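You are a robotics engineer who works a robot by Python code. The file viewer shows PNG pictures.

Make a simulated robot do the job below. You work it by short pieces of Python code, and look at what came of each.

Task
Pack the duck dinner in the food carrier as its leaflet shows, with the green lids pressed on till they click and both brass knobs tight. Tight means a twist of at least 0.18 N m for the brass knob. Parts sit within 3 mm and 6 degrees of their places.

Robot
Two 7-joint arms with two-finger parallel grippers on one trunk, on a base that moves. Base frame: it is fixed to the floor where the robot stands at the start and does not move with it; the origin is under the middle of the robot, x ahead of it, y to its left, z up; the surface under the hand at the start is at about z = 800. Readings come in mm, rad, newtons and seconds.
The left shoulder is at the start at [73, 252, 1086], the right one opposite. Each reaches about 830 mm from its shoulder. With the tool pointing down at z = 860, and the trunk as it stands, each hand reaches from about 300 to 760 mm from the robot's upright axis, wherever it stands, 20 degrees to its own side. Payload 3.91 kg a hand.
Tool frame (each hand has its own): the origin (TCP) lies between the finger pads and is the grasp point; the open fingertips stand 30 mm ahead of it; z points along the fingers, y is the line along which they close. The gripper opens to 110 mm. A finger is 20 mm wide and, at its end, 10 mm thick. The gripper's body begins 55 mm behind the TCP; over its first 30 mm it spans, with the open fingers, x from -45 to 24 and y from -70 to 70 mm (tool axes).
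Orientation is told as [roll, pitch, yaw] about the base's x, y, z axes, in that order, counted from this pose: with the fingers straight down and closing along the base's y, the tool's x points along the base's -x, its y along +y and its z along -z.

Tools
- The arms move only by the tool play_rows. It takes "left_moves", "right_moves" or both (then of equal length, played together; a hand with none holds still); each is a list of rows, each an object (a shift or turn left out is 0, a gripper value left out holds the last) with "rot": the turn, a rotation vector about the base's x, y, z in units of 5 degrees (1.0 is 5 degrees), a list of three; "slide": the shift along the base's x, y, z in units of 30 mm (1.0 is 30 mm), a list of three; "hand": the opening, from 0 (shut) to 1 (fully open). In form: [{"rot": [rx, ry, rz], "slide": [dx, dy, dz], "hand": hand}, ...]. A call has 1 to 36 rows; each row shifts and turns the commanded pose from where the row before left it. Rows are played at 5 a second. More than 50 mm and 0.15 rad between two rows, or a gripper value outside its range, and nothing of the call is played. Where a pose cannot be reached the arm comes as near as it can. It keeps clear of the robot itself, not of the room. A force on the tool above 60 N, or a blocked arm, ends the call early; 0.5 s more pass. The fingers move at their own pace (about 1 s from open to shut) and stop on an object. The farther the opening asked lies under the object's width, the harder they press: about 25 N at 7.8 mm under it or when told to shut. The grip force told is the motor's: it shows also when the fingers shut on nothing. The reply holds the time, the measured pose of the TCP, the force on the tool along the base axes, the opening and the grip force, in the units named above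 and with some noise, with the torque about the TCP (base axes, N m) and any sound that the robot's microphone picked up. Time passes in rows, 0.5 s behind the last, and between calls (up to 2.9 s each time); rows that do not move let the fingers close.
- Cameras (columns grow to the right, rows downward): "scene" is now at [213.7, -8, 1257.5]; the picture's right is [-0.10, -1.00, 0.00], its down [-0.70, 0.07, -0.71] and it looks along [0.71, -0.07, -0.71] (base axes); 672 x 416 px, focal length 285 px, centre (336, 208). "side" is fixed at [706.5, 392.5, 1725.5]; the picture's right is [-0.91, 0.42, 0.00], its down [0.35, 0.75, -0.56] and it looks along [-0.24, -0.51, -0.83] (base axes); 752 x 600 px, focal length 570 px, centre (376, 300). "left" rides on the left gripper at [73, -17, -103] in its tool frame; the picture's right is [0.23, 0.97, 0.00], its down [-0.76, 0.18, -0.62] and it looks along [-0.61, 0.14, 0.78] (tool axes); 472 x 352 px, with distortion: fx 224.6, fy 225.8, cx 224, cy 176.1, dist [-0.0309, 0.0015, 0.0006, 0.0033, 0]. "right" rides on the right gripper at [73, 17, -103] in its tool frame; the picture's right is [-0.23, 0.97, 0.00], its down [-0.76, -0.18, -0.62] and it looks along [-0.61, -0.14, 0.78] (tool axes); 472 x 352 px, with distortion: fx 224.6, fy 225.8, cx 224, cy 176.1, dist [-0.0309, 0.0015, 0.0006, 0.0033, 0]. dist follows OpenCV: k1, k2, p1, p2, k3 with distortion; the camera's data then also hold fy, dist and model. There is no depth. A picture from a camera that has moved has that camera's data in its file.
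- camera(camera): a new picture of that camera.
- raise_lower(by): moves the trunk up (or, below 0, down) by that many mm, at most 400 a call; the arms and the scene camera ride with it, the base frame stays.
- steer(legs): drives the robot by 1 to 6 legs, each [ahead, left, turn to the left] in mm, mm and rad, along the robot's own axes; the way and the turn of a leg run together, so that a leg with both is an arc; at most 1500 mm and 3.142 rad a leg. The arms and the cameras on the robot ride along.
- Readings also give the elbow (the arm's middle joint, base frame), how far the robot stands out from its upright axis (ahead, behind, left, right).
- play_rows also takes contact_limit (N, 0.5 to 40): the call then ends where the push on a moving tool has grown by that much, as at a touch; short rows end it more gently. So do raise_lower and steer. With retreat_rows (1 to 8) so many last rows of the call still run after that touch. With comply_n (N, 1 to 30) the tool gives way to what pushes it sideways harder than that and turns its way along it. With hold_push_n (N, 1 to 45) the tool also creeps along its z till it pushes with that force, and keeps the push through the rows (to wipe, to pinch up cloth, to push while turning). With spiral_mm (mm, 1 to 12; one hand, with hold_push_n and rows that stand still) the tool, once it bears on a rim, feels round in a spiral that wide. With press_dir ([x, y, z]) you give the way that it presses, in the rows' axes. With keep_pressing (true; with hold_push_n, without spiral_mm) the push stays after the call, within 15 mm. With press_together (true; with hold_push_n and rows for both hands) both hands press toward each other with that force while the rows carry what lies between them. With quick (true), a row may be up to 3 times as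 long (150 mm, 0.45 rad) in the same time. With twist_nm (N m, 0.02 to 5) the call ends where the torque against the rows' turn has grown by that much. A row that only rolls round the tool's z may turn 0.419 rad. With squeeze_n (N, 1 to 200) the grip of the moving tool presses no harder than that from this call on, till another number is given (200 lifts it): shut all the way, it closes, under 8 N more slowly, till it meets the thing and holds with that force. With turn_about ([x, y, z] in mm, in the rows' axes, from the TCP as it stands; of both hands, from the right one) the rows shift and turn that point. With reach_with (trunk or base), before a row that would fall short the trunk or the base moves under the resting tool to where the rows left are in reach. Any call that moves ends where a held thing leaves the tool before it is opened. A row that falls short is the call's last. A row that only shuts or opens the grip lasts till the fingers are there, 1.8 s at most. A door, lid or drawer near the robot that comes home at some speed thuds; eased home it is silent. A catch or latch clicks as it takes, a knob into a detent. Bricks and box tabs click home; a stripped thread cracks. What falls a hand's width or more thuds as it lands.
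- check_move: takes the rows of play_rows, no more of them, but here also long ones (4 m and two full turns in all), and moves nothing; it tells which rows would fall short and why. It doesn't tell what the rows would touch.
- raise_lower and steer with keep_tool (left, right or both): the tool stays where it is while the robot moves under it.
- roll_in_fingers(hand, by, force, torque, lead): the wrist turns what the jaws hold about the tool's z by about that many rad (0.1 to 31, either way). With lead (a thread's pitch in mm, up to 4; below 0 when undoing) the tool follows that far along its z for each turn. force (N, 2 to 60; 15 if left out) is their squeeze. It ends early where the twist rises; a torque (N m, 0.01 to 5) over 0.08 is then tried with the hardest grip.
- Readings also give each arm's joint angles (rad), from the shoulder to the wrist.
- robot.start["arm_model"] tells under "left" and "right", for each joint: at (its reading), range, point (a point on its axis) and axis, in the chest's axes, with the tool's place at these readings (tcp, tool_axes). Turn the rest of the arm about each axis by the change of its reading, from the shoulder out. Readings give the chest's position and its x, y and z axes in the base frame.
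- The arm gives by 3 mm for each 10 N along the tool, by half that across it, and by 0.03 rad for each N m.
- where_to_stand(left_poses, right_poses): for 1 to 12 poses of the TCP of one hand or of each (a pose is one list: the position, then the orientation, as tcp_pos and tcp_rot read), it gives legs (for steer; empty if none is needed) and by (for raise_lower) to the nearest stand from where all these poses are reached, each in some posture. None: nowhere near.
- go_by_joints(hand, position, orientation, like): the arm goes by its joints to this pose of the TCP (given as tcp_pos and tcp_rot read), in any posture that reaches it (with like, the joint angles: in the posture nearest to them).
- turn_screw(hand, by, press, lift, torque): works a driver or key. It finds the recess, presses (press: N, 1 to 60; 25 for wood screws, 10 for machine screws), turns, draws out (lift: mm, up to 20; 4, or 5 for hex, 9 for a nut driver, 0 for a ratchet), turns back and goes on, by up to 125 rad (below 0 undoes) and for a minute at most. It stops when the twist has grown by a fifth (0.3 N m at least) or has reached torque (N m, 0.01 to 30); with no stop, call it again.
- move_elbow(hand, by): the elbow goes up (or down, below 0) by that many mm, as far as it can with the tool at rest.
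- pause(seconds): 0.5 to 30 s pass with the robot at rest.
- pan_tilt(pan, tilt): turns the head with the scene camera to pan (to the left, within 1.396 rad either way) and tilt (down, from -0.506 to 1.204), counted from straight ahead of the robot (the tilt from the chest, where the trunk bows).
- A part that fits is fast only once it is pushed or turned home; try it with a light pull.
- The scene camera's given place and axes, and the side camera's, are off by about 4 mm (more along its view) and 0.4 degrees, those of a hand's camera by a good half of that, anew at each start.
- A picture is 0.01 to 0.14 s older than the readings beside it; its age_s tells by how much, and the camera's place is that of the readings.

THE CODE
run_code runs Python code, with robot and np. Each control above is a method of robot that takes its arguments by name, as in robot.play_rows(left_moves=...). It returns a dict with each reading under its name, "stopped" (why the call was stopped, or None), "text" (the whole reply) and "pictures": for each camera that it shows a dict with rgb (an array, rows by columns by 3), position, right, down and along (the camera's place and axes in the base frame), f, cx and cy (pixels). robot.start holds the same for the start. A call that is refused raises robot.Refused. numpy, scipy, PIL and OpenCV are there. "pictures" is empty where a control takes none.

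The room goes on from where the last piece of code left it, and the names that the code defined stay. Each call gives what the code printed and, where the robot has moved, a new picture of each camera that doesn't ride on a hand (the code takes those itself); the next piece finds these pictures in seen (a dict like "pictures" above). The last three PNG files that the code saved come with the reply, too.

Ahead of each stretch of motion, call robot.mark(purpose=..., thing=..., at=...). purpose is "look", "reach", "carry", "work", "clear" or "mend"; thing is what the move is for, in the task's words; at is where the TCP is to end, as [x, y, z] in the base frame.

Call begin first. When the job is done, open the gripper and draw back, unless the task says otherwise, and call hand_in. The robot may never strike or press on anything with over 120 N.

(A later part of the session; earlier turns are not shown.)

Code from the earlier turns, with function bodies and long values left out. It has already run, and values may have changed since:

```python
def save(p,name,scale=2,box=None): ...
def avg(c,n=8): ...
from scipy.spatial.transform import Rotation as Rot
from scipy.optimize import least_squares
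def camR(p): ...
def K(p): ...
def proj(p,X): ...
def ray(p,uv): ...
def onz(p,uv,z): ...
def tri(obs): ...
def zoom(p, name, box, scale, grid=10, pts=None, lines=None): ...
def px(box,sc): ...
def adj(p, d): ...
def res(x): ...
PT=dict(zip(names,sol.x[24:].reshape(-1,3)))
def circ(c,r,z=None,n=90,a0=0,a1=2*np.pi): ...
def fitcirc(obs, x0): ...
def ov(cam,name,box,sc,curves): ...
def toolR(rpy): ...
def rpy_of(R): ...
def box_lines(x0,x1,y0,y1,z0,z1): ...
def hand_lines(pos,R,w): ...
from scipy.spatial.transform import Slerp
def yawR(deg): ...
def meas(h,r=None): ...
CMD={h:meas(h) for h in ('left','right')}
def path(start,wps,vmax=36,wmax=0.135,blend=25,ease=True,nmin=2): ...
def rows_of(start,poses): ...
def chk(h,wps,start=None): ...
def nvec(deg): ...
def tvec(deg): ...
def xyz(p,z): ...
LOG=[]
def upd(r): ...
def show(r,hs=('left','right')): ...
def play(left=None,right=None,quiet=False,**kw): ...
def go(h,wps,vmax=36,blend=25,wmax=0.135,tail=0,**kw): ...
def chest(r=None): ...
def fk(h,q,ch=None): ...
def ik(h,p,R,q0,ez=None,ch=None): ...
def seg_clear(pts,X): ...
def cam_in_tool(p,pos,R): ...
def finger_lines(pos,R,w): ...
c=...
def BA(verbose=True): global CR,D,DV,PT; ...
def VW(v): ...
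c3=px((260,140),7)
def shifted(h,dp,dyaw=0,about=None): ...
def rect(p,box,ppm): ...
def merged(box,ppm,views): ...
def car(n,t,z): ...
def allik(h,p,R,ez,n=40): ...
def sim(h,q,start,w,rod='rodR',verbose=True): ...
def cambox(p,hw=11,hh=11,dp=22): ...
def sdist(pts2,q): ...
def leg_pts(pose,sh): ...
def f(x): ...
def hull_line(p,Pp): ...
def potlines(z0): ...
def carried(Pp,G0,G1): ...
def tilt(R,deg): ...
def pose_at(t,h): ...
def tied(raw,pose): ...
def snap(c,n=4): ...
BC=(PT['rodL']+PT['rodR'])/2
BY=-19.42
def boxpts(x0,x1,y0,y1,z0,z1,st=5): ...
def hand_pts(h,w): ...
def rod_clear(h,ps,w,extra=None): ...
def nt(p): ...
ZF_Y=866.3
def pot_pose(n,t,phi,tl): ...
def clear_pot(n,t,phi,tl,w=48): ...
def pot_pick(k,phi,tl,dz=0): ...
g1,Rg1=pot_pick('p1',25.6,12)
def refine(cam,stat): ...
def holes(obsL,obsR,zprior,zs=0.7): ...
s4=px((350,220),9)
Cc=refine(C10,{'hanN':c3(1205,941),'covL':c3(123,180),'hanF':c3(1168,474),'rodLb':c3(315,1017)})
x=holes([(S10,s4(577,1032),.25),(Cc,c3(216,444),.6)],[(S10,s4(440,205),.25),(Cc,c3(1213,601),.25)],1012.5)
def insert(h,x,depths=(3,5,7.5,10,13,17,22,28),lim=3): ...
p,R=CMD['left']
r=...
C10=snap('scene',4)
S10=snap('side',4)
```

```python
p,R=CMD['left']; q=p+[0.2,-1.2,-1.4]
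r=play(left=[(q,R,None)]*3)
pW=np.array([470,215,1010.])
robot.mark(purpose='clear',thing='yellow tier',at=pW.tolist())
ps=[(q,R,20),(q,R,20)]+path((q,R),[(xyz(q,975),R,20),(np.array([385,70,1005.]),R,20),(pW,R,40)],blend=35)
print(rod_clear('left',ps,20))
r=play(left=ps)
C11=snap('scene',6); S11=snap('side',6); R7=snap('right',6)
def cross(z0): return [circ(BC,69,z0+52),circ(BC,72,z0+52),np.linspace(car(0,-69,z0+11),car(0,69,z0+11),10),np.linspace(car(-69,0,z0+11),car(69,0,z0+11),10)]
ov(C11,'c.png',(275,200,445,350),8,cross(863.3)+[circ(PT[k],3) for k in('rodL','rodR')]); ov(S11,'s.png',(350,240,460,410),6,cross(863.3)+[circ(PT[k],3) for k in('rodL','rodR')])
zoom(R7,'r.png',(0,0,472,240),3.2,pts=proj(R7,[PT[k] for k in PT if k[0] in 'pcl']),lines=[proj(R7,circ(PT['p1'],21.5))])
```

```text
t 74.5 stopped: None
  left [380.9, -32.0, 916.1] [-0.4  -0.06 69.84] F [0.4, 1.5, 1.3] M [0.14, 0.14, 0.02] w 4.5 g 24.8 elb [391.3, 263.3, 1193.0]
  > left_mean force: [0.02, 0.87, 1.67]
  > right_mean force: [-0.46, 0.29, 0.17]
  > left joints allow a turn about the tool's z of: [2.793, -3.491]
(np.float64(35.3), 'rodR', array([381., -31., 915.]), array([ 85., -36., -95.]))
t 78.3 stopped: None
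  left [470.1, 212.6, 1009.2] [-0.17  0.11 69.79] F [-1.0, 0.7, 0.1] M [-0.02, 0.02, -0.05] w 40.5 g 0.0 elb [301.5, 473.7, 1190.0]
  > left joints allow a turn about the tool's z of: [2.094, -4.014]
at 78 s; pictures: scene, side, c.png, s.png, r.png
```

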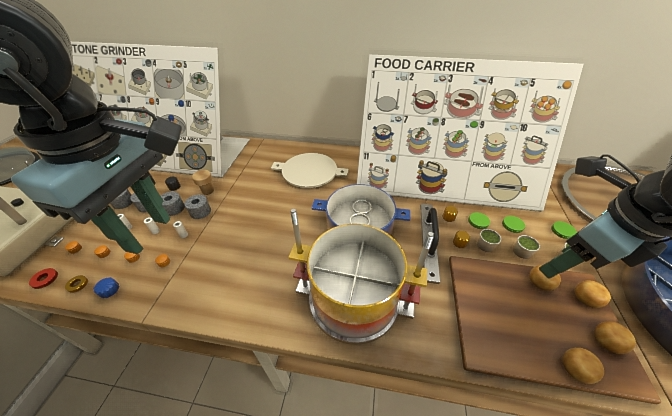

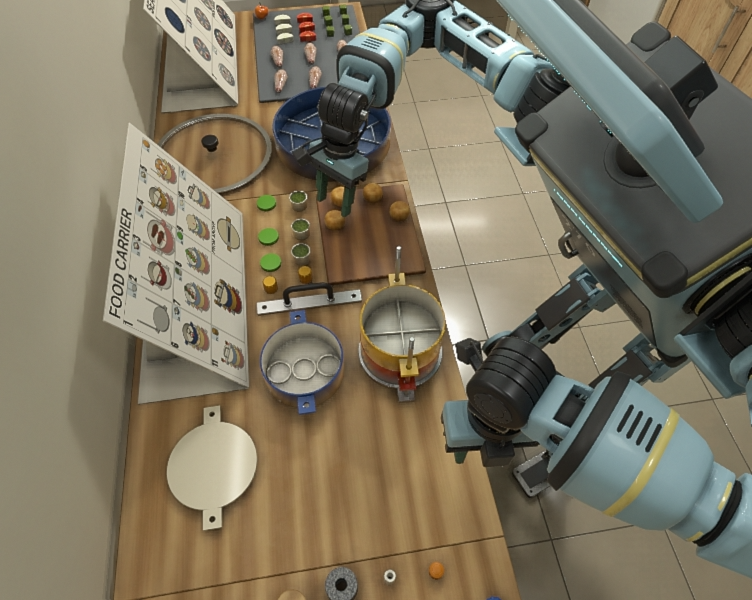

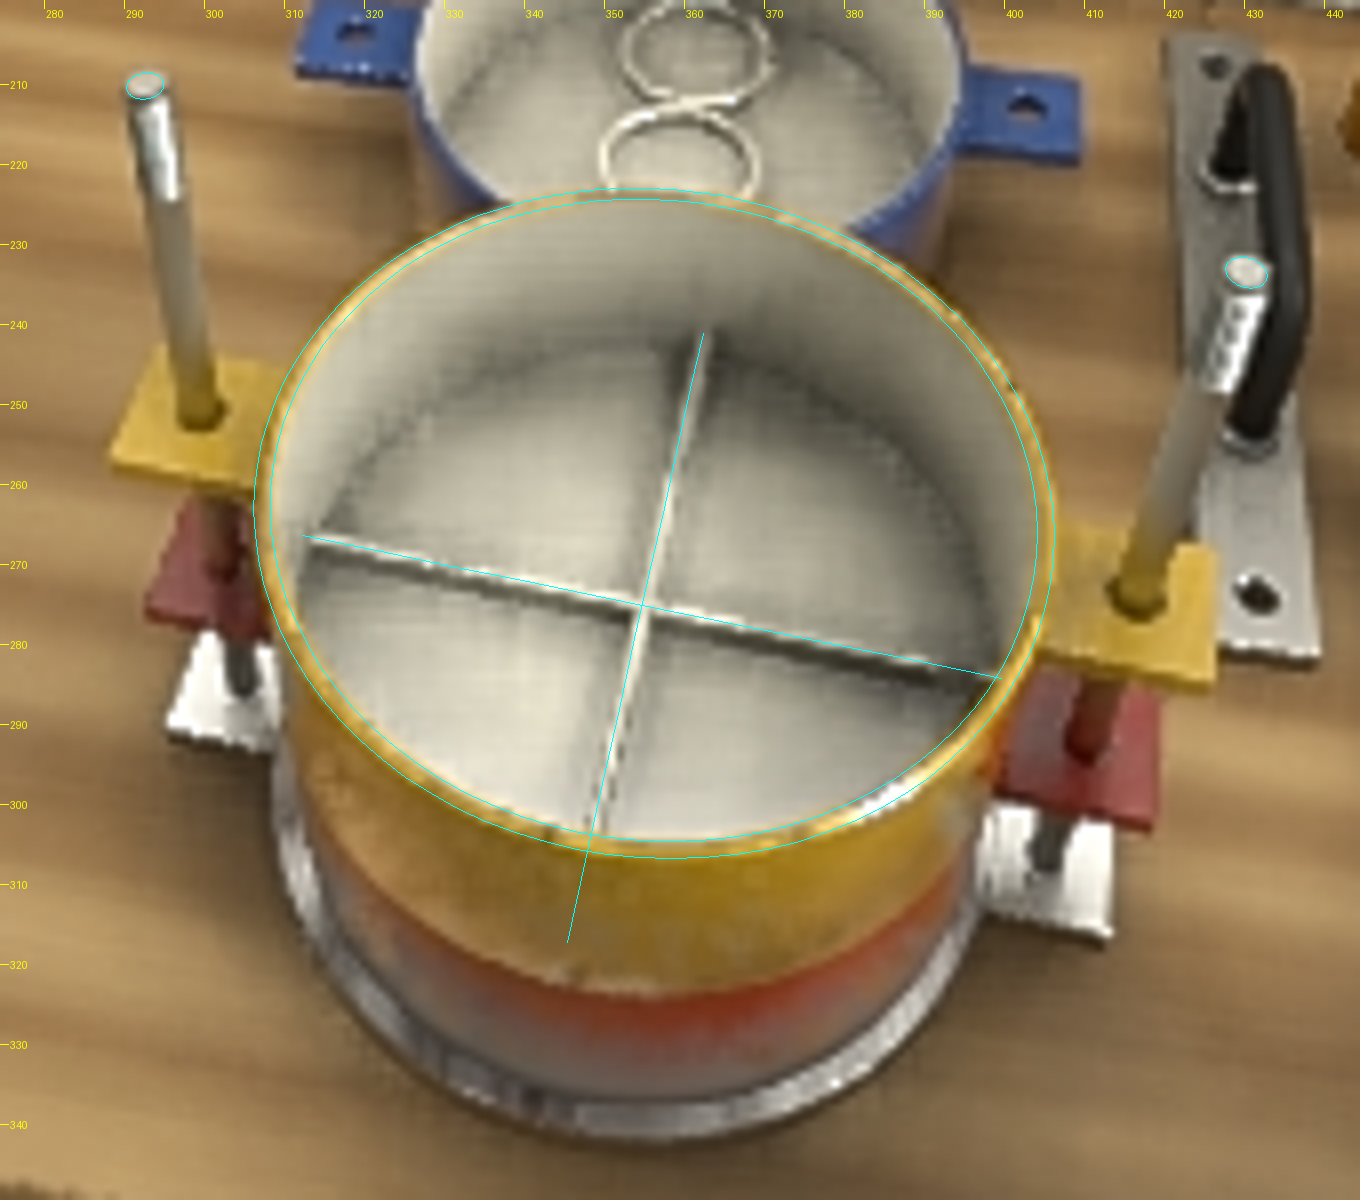

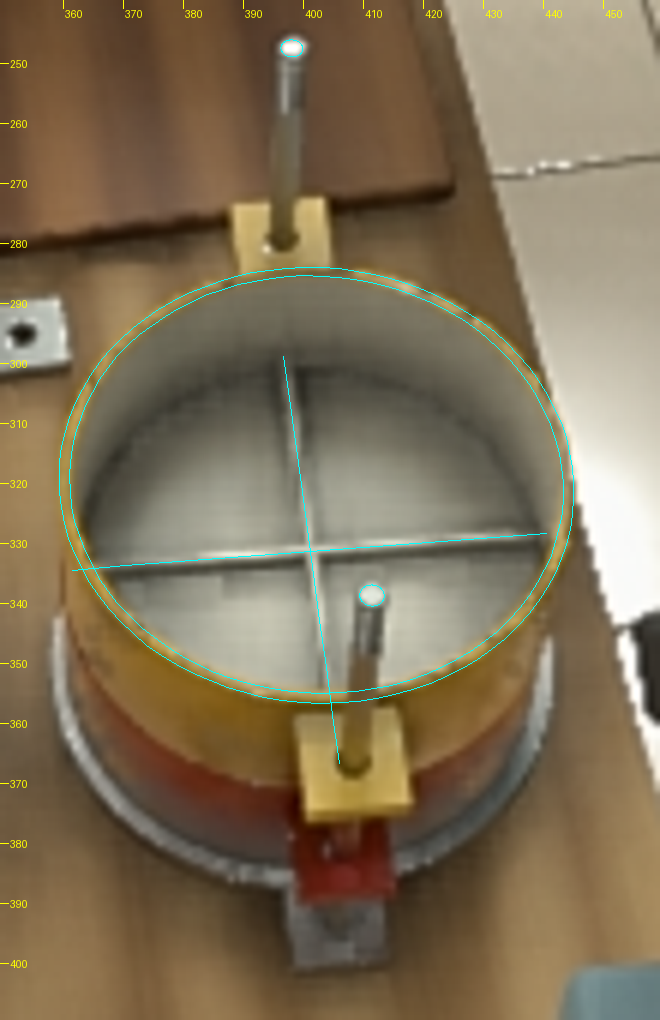

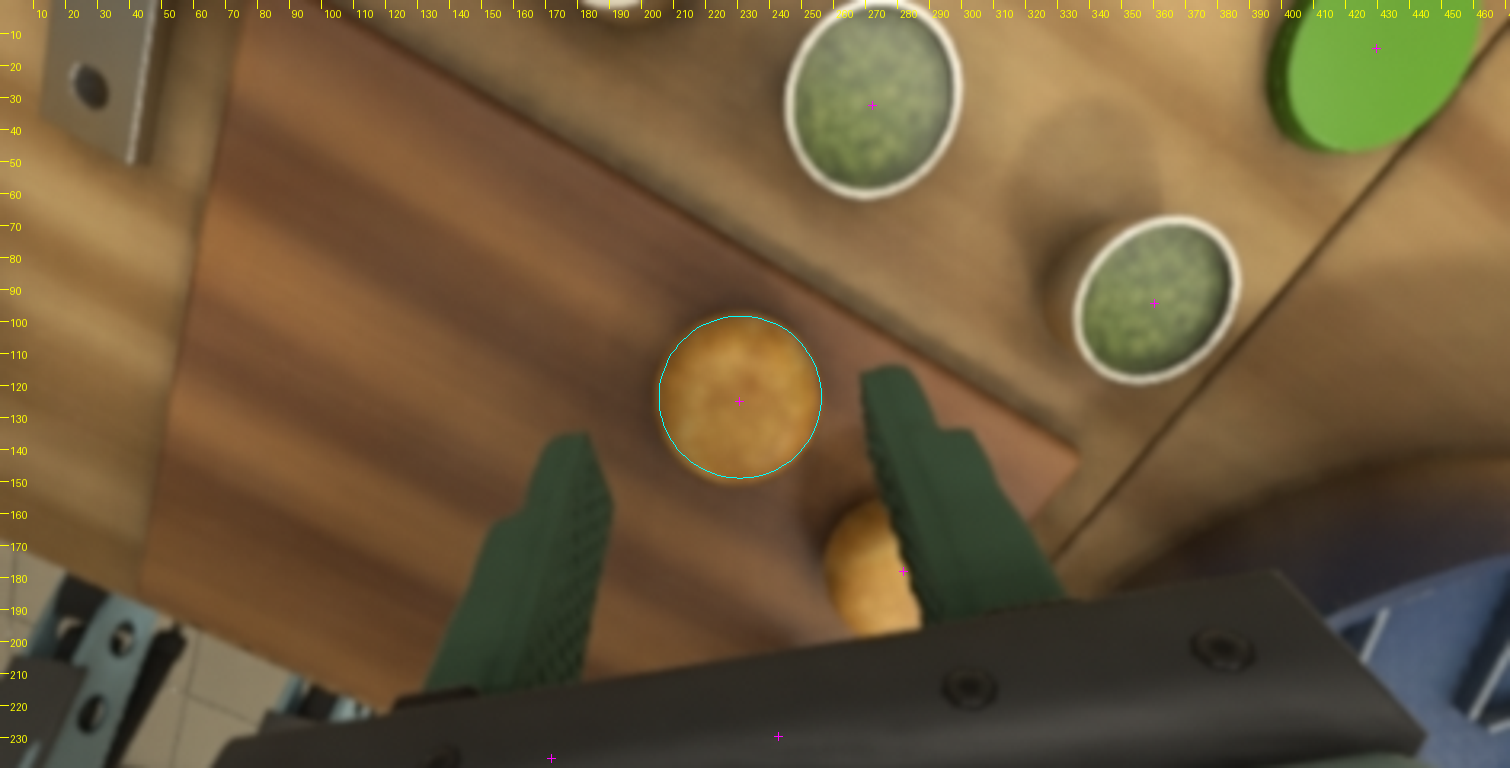

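```python
def sphere_pts(c,r=22,h=15):
    u=np.random.default_rng(1).normal(size=(200,3)); u/=np.linalg.norm(u,axis=1)[:,None]; return c+u*[r,r,h]
def grab(h,g,R,sq=None,vmax=18,pre=20,hand=0):
    off=np.clip(meas(h)[0]-CMD[h][0],-1.5,1.5)*0.5; gc=g-off
    ps=path(CMD[h],[(gc+[0,0,pre],R,None),(gc,R,None)],vmax=vmax,blend=8)+[(gc,R,None),(gc,R,hand),(gc,R,hand)]
    return play(**{h:ps},**({'squeeze_n':sq} if sq else {}))
def pot_carry(k,n,t,phi,tl,via):
    g,R=pot_pick(k,phi,tl)
    robot.mark(purpose='reach',thing='potato',at=g.tolist())
    r=grab('right',g,R,12); G=meas('right')
    assert 38<r['right_width']<48
    ct=(xyz(PT[k],824.7)-G[0])@G[1]; print('in hand',ct); ct[1]=0
    tg=car(n,t,ZF_Y+14.7)-R@ct
    wp=[(xyz(g,940),R,None)]+[(v,R,None) for v in via]+[(xyz(tg,985),R,None),(tg+[0,0,14],R,None)]
    pc=path(CMD['right'],wp,blend=35,vmax=33); c=rod_clear('right',pc,44,sphere_pts(ct)); print(len(pc),c); assert c[0]>7
    robot.mark(purpose='carry',thing='potato',at=tg.tolist())
    r=play(right=pc+[pc[-1]])
    return ct,tg,R
ct,tg,R=pot_carry('p1',28,28,25.6,12,[car(72,-105,990)])
R8=snap('right',4); m=meas('right'); c=m[0]+m[1]@ct; print(nt(c))
ov(R8,'r.png',(60,0,400,240),4,cross(863.3)+[circ(c,22)])
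```

```text
t 81.3 stopped: None
  right [434.9, -392.1, 849.9] [  -0.17   12.09 -154.24] F [1.1, -0.3, 0.5] M [0.0, -0.02, 0.02] w 35.1 g 9.0 elb [146.6, -579.2, 1098.5]
  > left_mean force: [0.25, -0.01, -0.12]
  > right_mean force: [0.17, 0.1, -0.08]
  > right joints allow a turn about the tool's z of: [2.618, -3.142]
Traceback (most recent call last):
  File "code46", line 20, in <module>
    ct,tg,R=pot_carry('p1',28,28,25.6,12,[car(72,-105,990)])
            ~~~~~~~~~^^^^^^^^^^^^^^^^^^^^^^^^^^^^^^^^^^^^^^^
  File "code46", line 12, in pot_carry
    assert 38<r['right_width']<48
           ^^^^^^^^^^^^^^^^^^^^^^
AssertionError
at 81 s; pictures: scene, side
```

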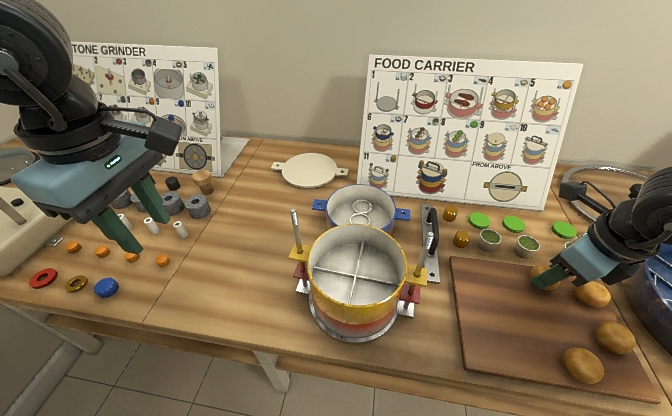

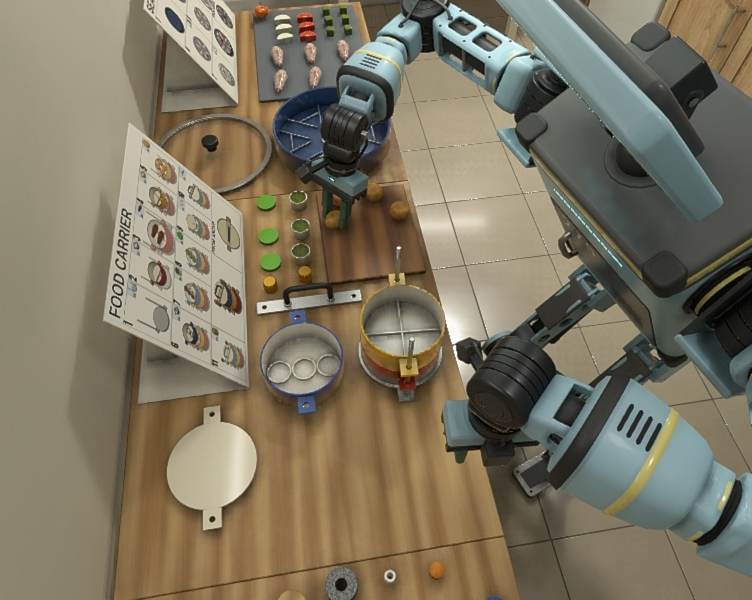

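```python
R8=snap('right',4); C12=snap('scene',4); S12=snap('side',6)
ov(R8,'r.png',(130,60,330,220),6,[circ(PT['p1'],22)]+finger_lines(*meas('right'),35.1))
zoom(C12,'c.png',(510,240,620,320),10); zoom(S12,'s.png',(305,180,375,240),14)
print(LOG[-1])
```

```text
time_s: 81.3
left_tcp_pos: [469.6, 212.2, 1009.4]
left_tcp_rot: [-0.003, 0.0, 1.218]
left_contact_force: [0.1, -0.2, 0.6]
left_mean force: [0.25, -0.01, -0.12]
left_moment: [0.03, -0.02, -0.03]
left_width: 40.5
left_grip_force: 0.0
left_joint angles: [2.55, 0.806, -1.798, 1.932, -1.251, 1.557, -0.836]
left_elbow: [303.9, 469.0, 1194.3]
right_tcp_pos: [434.9, -392.1, 849.9]
right_tcp_rot: [-0.003, 0.211, -2.692]
right_contact_force: [1.1, -0.3, 0.5]
right_mean force: [0.17, 0.1, -0.08]
right_moment: [0.0, -0.02, 0.02]
right_width: 35.1
right_grip_force: 9.0
right_joint angles: [2.351, 1.428, -2.019, 2.117, -1.696, 1.175, 0.253]
right_elbow: [146.6, -579.2, 1098.5]
right joints allow a turn about the tool's z of: [2.618, -3.142]
trunk travel left (down, up): [-355.0, 160.0]
robot x, y, heading: [2.9, -0.1, -0.006]
stands out: [531.0, 305.0, 542.0, 648.0]
chest position: [55.9, 1.1, 1101.3]
chest axes: [[0.8624, 0.0, -0.5062], [0.0, 1.0, 0.0], [0.5062, 0.0, 0.8624]]
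head pan, tilt: [-0.098, 0.784]
at 81 s; pictures: r.png, c.png, s.png
```

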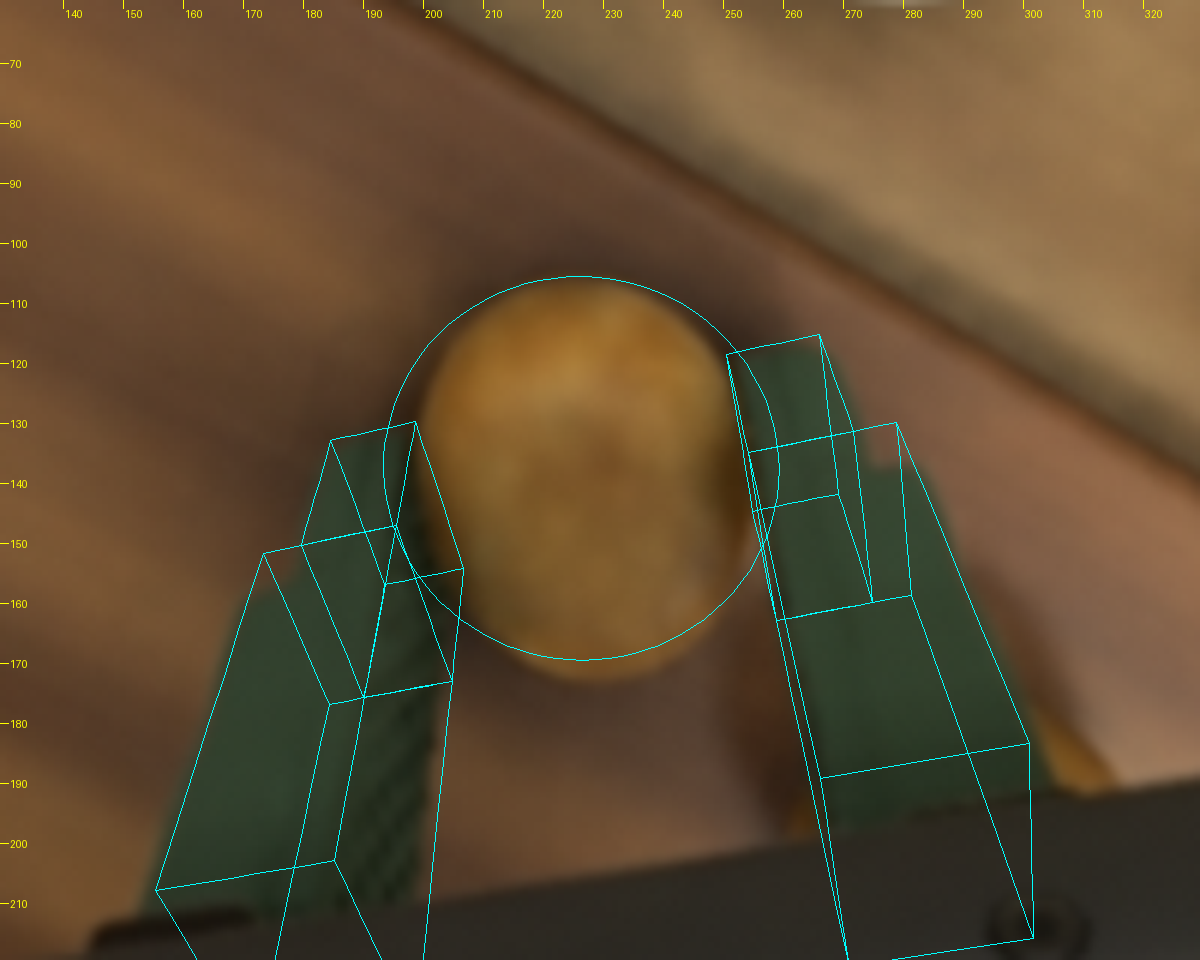

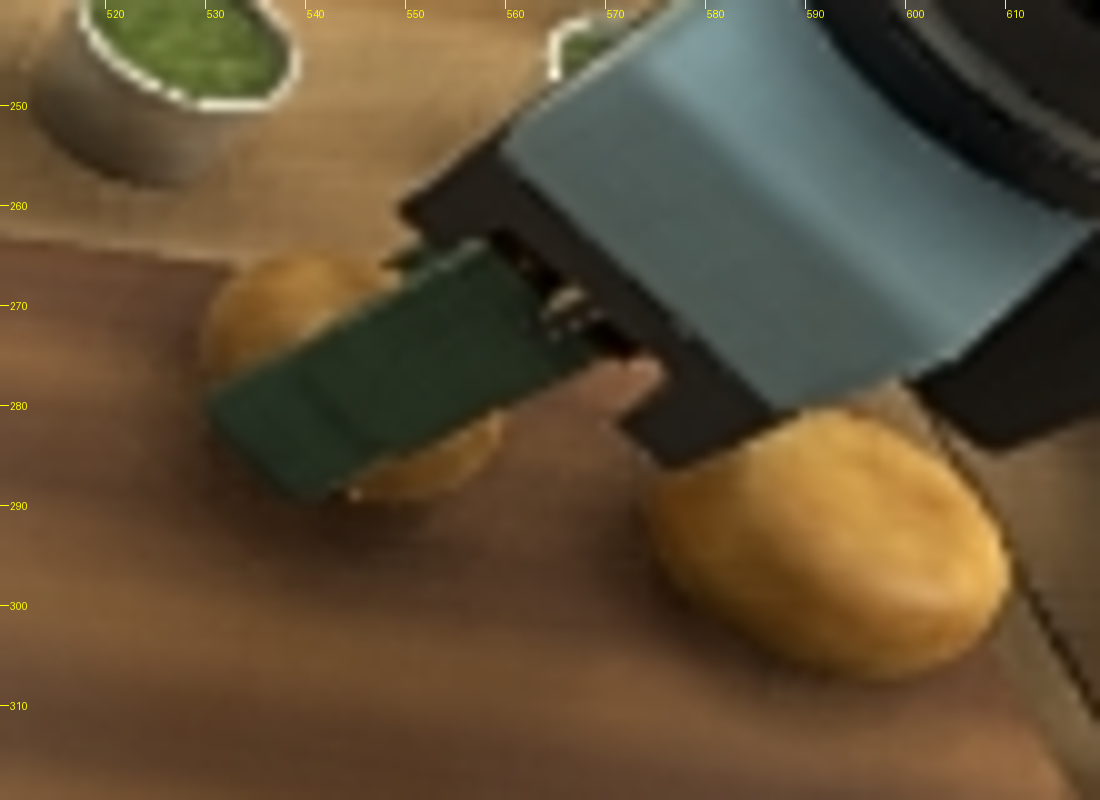

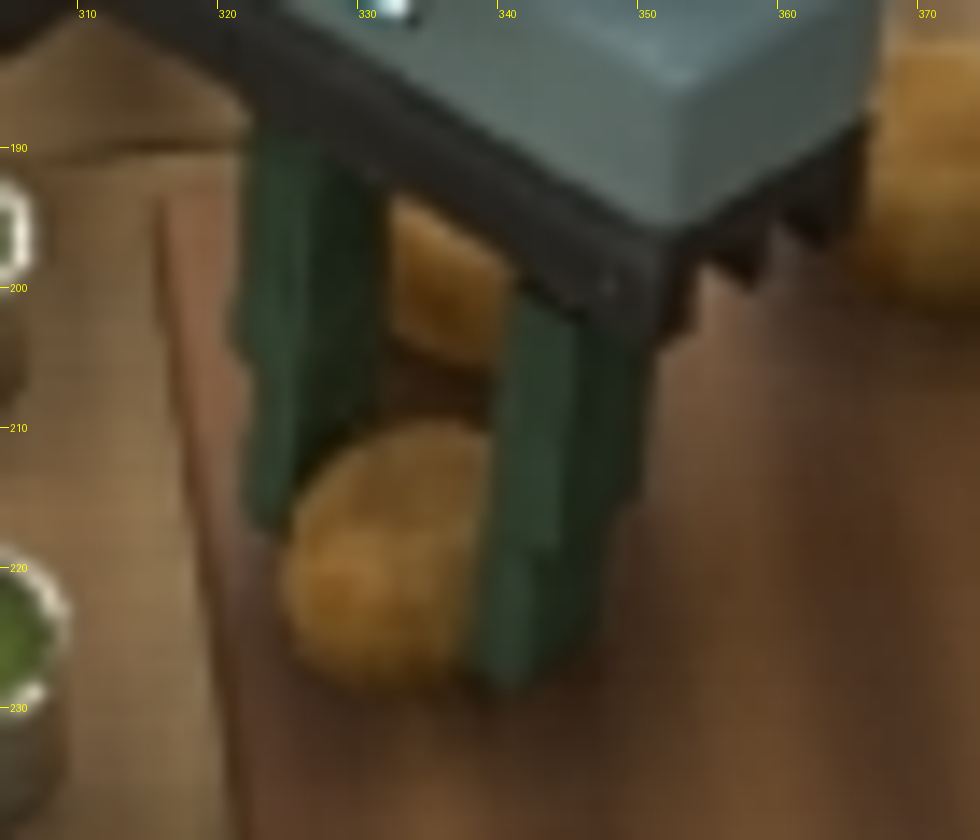

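```python
p,R=CMD['right']
robot.mark(purpose='reach',thing='potato',at=p.tolist())
r=play(right=[(p,R,39.5),(p,R,39.5),(p,R,39.5)],squeeze_n=4)
R8=snap('right',4)
ov(R8,'r.png',(130,60,330,220),6,[circ(PT['p1'],22)])
```

```text
t 82.2 stopped: None
  right [434.9, -392.1, 849.8] [  -0.17   12.09 -154.24] F [0.4, -0.3, 0.4] M [-0.01, -0.05, -0.03] w 40.3 g 1.9 elb [146.6, -579.2, 1098.5]
  > left_mean force: [-0.07, -0.11, 0.29]
  > right_mean force: [0.08, -0.49, -0.15]
  > right joints allow a turn about the tool's z of: [2.618, -3.142]
at 82 s; pictures: scene, side, r.png
```

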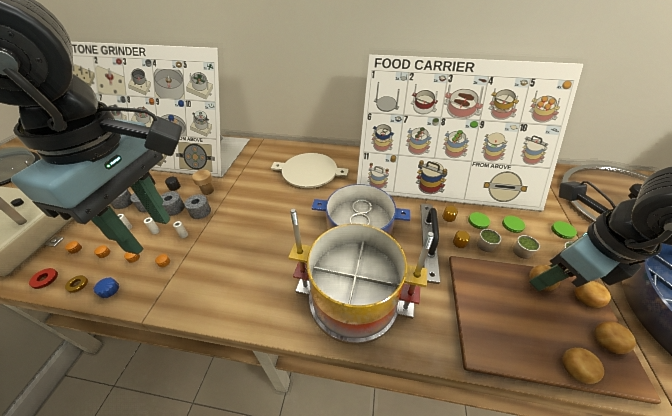

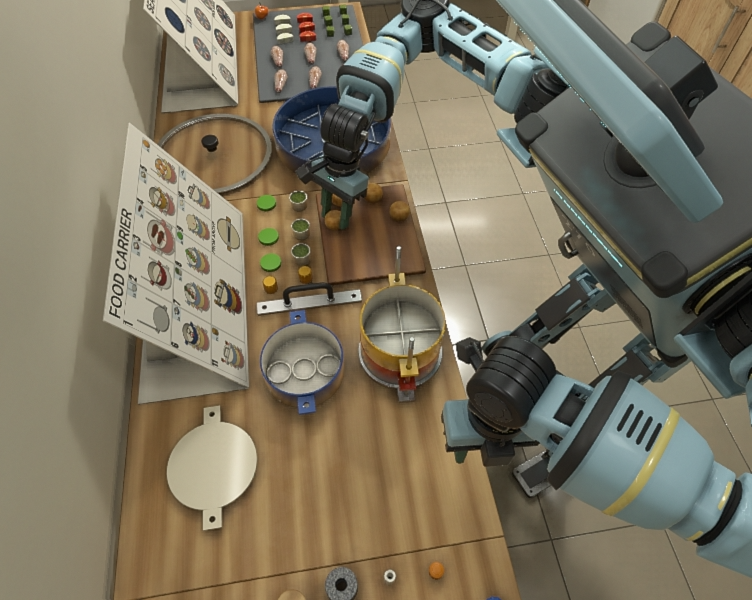

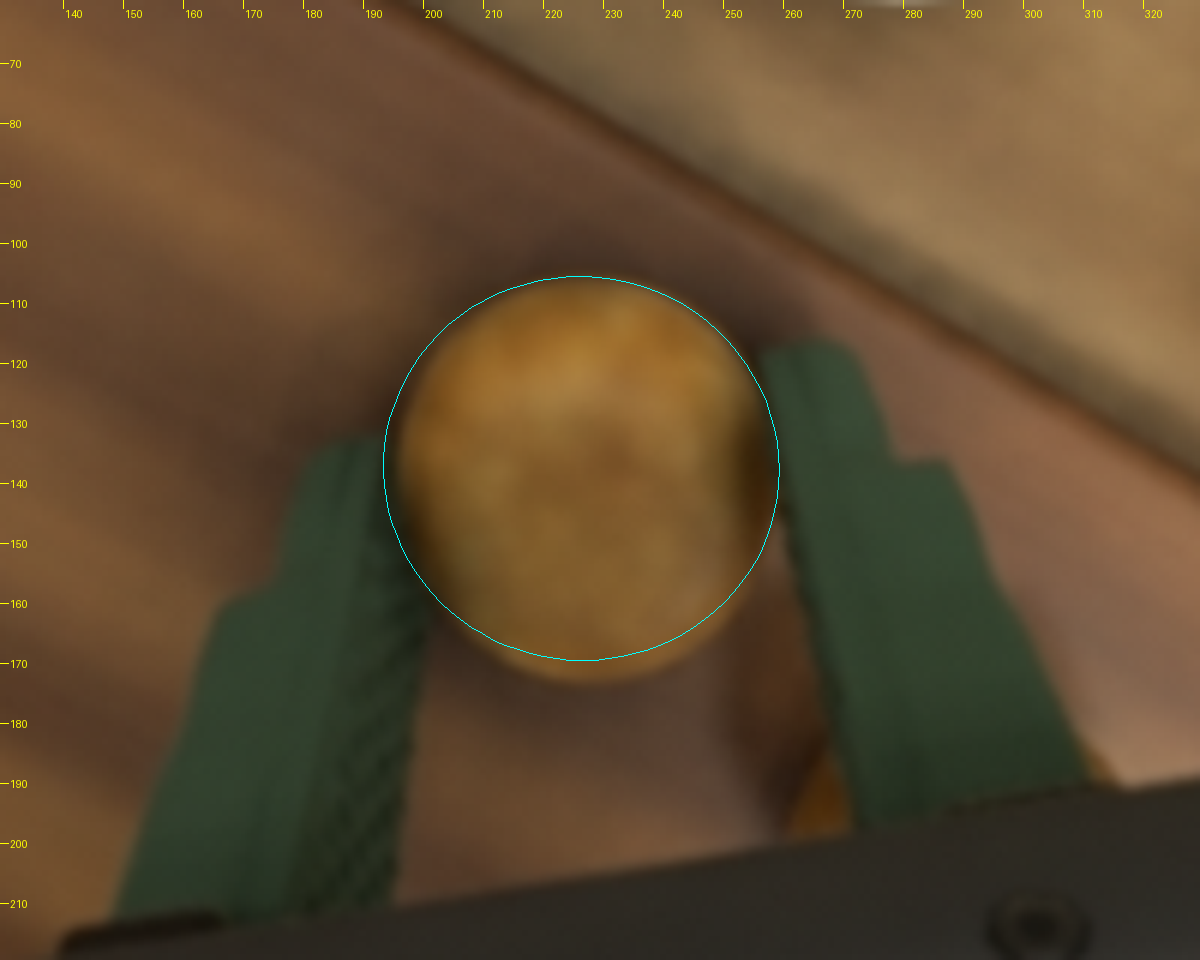

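```python
def pot_go(k,n,t,R,via,dx=0,pre=()):
    G=meas('right'); g=CMD['right'][0]
    ct=(xyz(PT[k],824.7)-G[0])@G[1]; print('in hand',ct); ct[1]=0; ct[0]+=dx
    tg=car(n,t,ZF_Y+14.7)-R@ct
    wp=[(xyz(g,940),R,None)]+[(v,R,None) for v in via]+[(xyz(tg,985),R,None),(tg+[0,0,14],R,None)]
    pc=path(CMD['right'],wp,blend=35,vmax=33); c=rod_clear('right',pc,42,sphere_pts(ct)); print(len(pc),c); assert c[0]>7
    robot.mark(purpose='carry',thing='potato',at=tg.tolist())
    r=play(right=list(pre)+pc+[pc[-1]])
    return ct,tg
ct,tg=pot_go('p1',28,28,Rg1,[car(72,-105,990)],dx=-0.8,pre=[(p,R,36),(p,R,36)])
R8=snap('right',4); m=meas('right'); c=m[0]+m[1]@ct; print(nt(c))
ov(R8,'r.png',(60,0,400,240),4,cross(863.3)+[circ(c,22)])
```

```text
in hand [ 0.96 -0.77 25.88]
18 (np.float64(11.9), 'rodL', array([479., -41., 952.]), array([ 24., -58., -55.]))
t 86.7 stopped: None
  right [478.4, -40.0, 919.0] [  -0.17   12.09 -154.24] F [0.2, 0.0, 0.1] M [-0.01, 0.05, 0.02] w 36.7 g 2.6 elb [381.0, -352.4, 1178.6]
  > right joints allow a turn about the tool's z of: [1.92, -4.014]
[ 27.4  29.1 893.7]
at 87 s; pictures: scene, side, r.png
```

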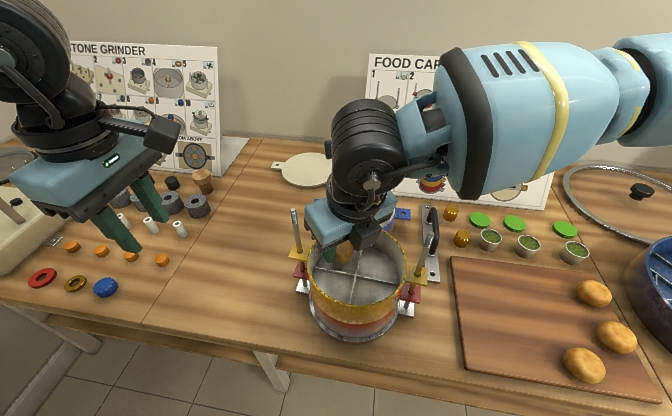

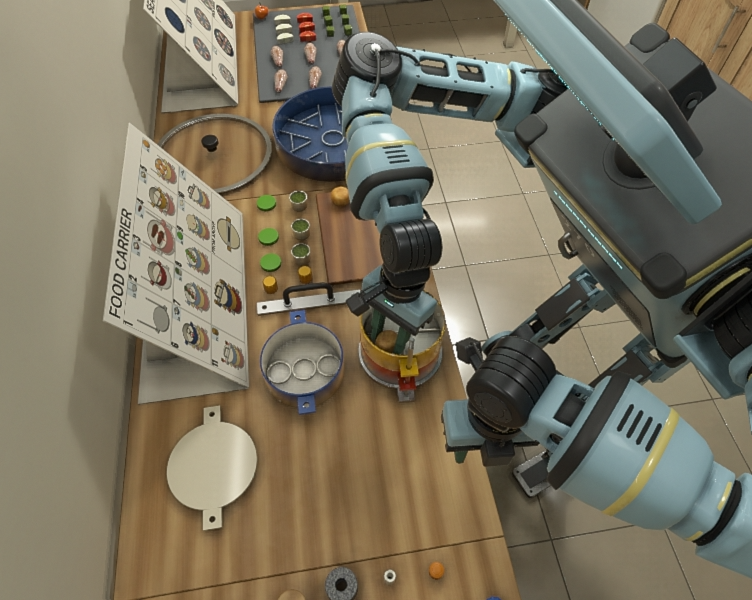

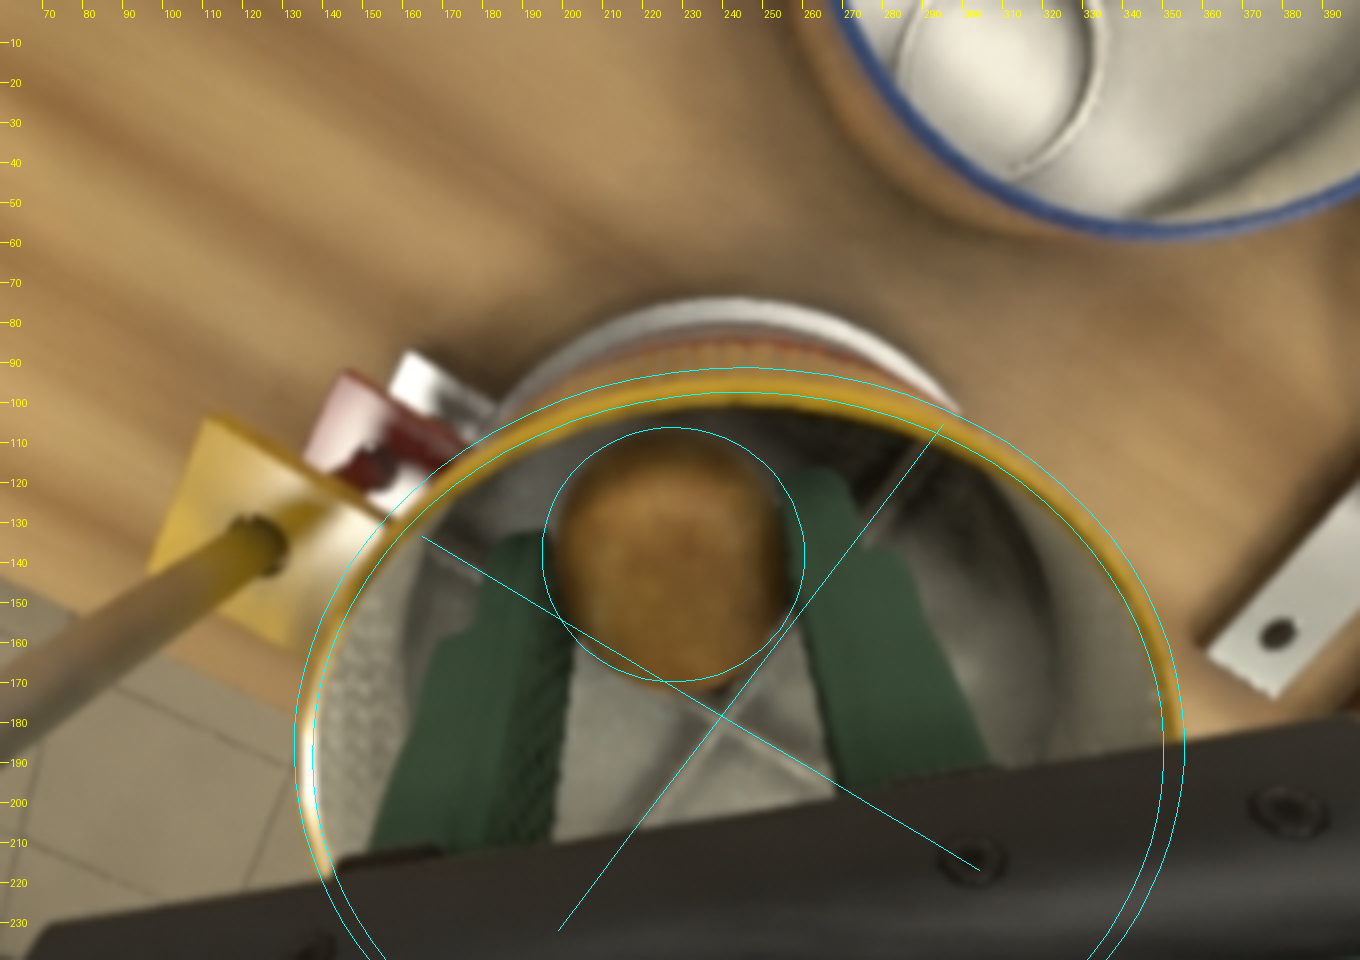

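```python
def pot_set(n,t,ct,zpick,corr=(0,0)):
    m=meas('right'); c=nt(m[0]+m[1]@ct); p,R=CMD['right']
    dp=(n-c[0]+corr[0])*nvec(BY)+(t-c[1]+corr[1])*tvec(BY); dz=(zpick+56.0)-m[0][2]
    q=p+dp*0.8
    r=play(right=[(q+[0,0,dz*f],R,None) for f in (0.3,0.6,0.8,0.92,1.0)],contact_limit=3)
    m=meas('right'); print('set at',nt(m[0]+m[1]@ct))
def pot_next(k,phi,tl,via):
    p,R=CMD['right']; g,Rn=pot_pick(k,phi,tl)
    Rm=Slerp([0,1],Rot.from_matrix(np.array([R,Rn])))([0.25]).as_matrix()[0]
    wp=[(xyz(p,985),R,None)]+[(v,Rm,None) for v in via]+[(xyz(g,940),Rn,56),(g+[0,0,30],Rn,56)]
    pc=path((p,R),wp,blend=35,vmax=33); c=rod_clear('right',pc,52); print(len(pc),c); assert c[0]>7
    robot.mark(purpose='clear',thing='potato',at=xyz(p,985).tolist())
    play(right=[(p,R,50),(p,R,50),(p,R,50)],quiet=True)
    robot.mark(purpose='reach',thing='potato',at=g.tolist())
    r=play(right=pc+path((pc[-1][0],Rn),[(g,Rn,None)],vmax=15,ease=False)+[(g,Rn,None),(g,Rn,37),(g,Rn,37)],squeeze_n=4)
    return Rn
pot_set(28,28,ct,849.8)
Rn=pot_next('p4',25.6,-12,[car(72,-105,990)])
R8=snap('right',4); C13=snap('scene',4)
ov(R8,'r.png',(130,60,330,220),5,[circ(PT['p4'],22)])
def potc(n,t): return hull_line(C13,sphere_pts(car(n,t,ZF_Y+14.7),22.5,16))
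zoom(C13,'c.png',(295,215,420,320),9,lines=[potc(28,28)])
```

```text
t 88.1 stopped: None
  right [479.4, -41.8, 907.0] [  -0.17   12.09 -154.24] F [0.4, 0.6, 0.2] M [0.01, 0.0, 0.01] w 36.7 g 3.2 elb [380.7, -351.4, 1167.5]
  > right joints allow a turn about the tool's z of: [1.92, -4.014]
set at [ 28.9  27.7 881.7]
18 (np.float64(12.4), 'rodL', array([479., -42., 917.]), array([ 24., -58., -55.]))
t 95.7 stopped: None
  right [309.6, -350.7, 848.8] [  -0.29  -11.86 -154.07] F [-1.2, -0.3, -0.2] M [0.0, 0.02, 0.0] w 37.3 g 9.3 elb [159.5, -572.3, 1102.0]
  > left_mean force: [0.21, -0.03, 0.1]
  > right_mean force: [-0.15, -0.02, -0.14]
  > right joints allow a turn about the tool's z of: [2.443, -3.491]
at 96 s; pictures: scene, side, r.png, c.png
```

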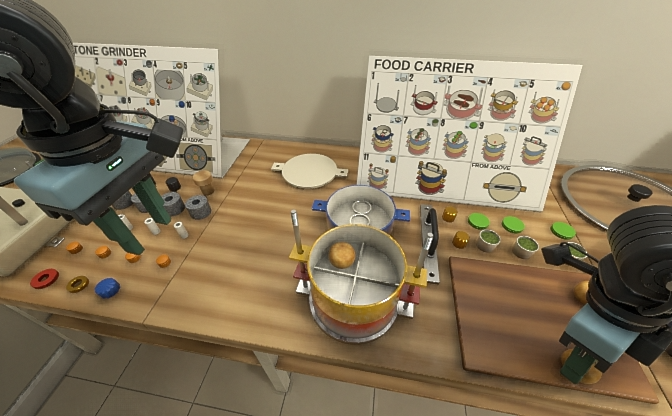

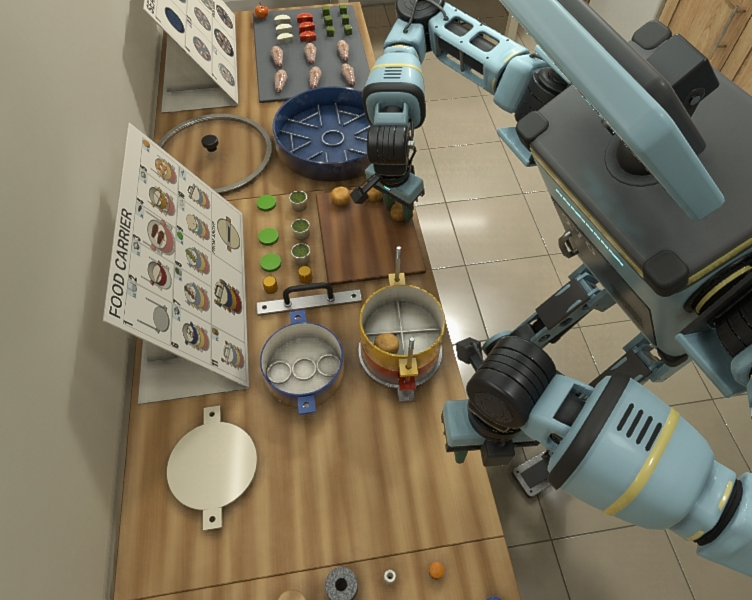

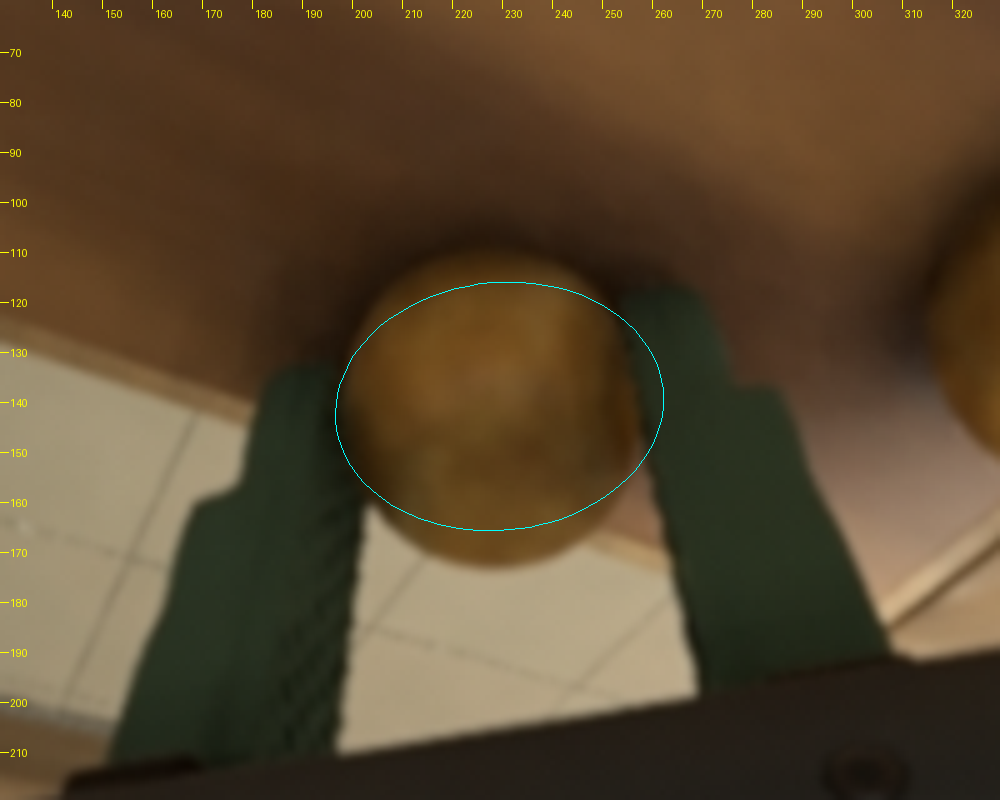

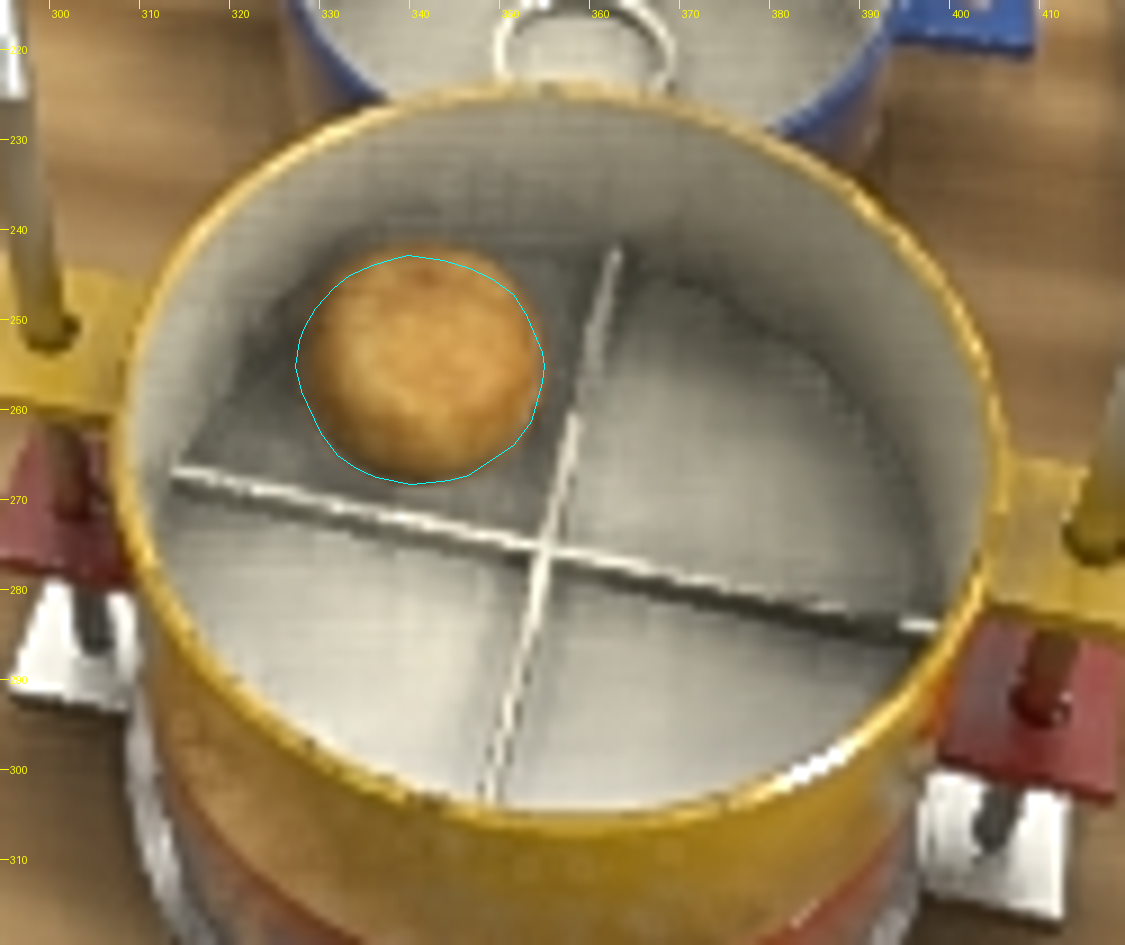

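```python
zp=meas('right')[0][2]
ct,tg=pot_go('p4',-28,-28,Rn,[car(-75,-100,990)],dx=-0.3)
R8=snap('right',4); m=meas('right'); c=m[0]+m[1]@ct; print(nt(c))
def puck(c): return np.vstack([circ(c,r_,c[2]+z_,n=40) for r_,z_ in ((22,-4),(22,4),(19,10.5),(13,15),(19,-10.5),(13,-15))])
zoom(R8,'r.png',(60,0,400,240),4,lines=[proj(R8,l) for l in cross(863.3)]+[hull_line(R8,puck(c)),hull_line(R8,puck(car(28,28,ZF_Y+15)))])
```

```text
in hand [-2.03  0.83 25.05]
17 (np.float64(13.0), 'rodR', array([ 368., -107.,  988.]), array([ 11.,  36., -12.]))
t 96.4 stopped: stopped in row 2 (right hand): the held thing left the tool; the commanded pose is now the measured one
  right [309.9, -350.8, 848.5] [  -0.46  -11.92 -154.13] F [1.3, 1.2, 0.1] M [0.03, 0.02, -0.01] w 37.0 g 0.6 elb [162.2, -574.5, 1103.0]
  > right joints allow a turn about the tool's z of: [2.443, -3.491]
  > stopped in row 2 (right hand): the held thing left the tool; the commanded pose is now the measured one
[ -37.5 -329.2  824.5]
at 97 s; pictures: scene, side, r.png
```

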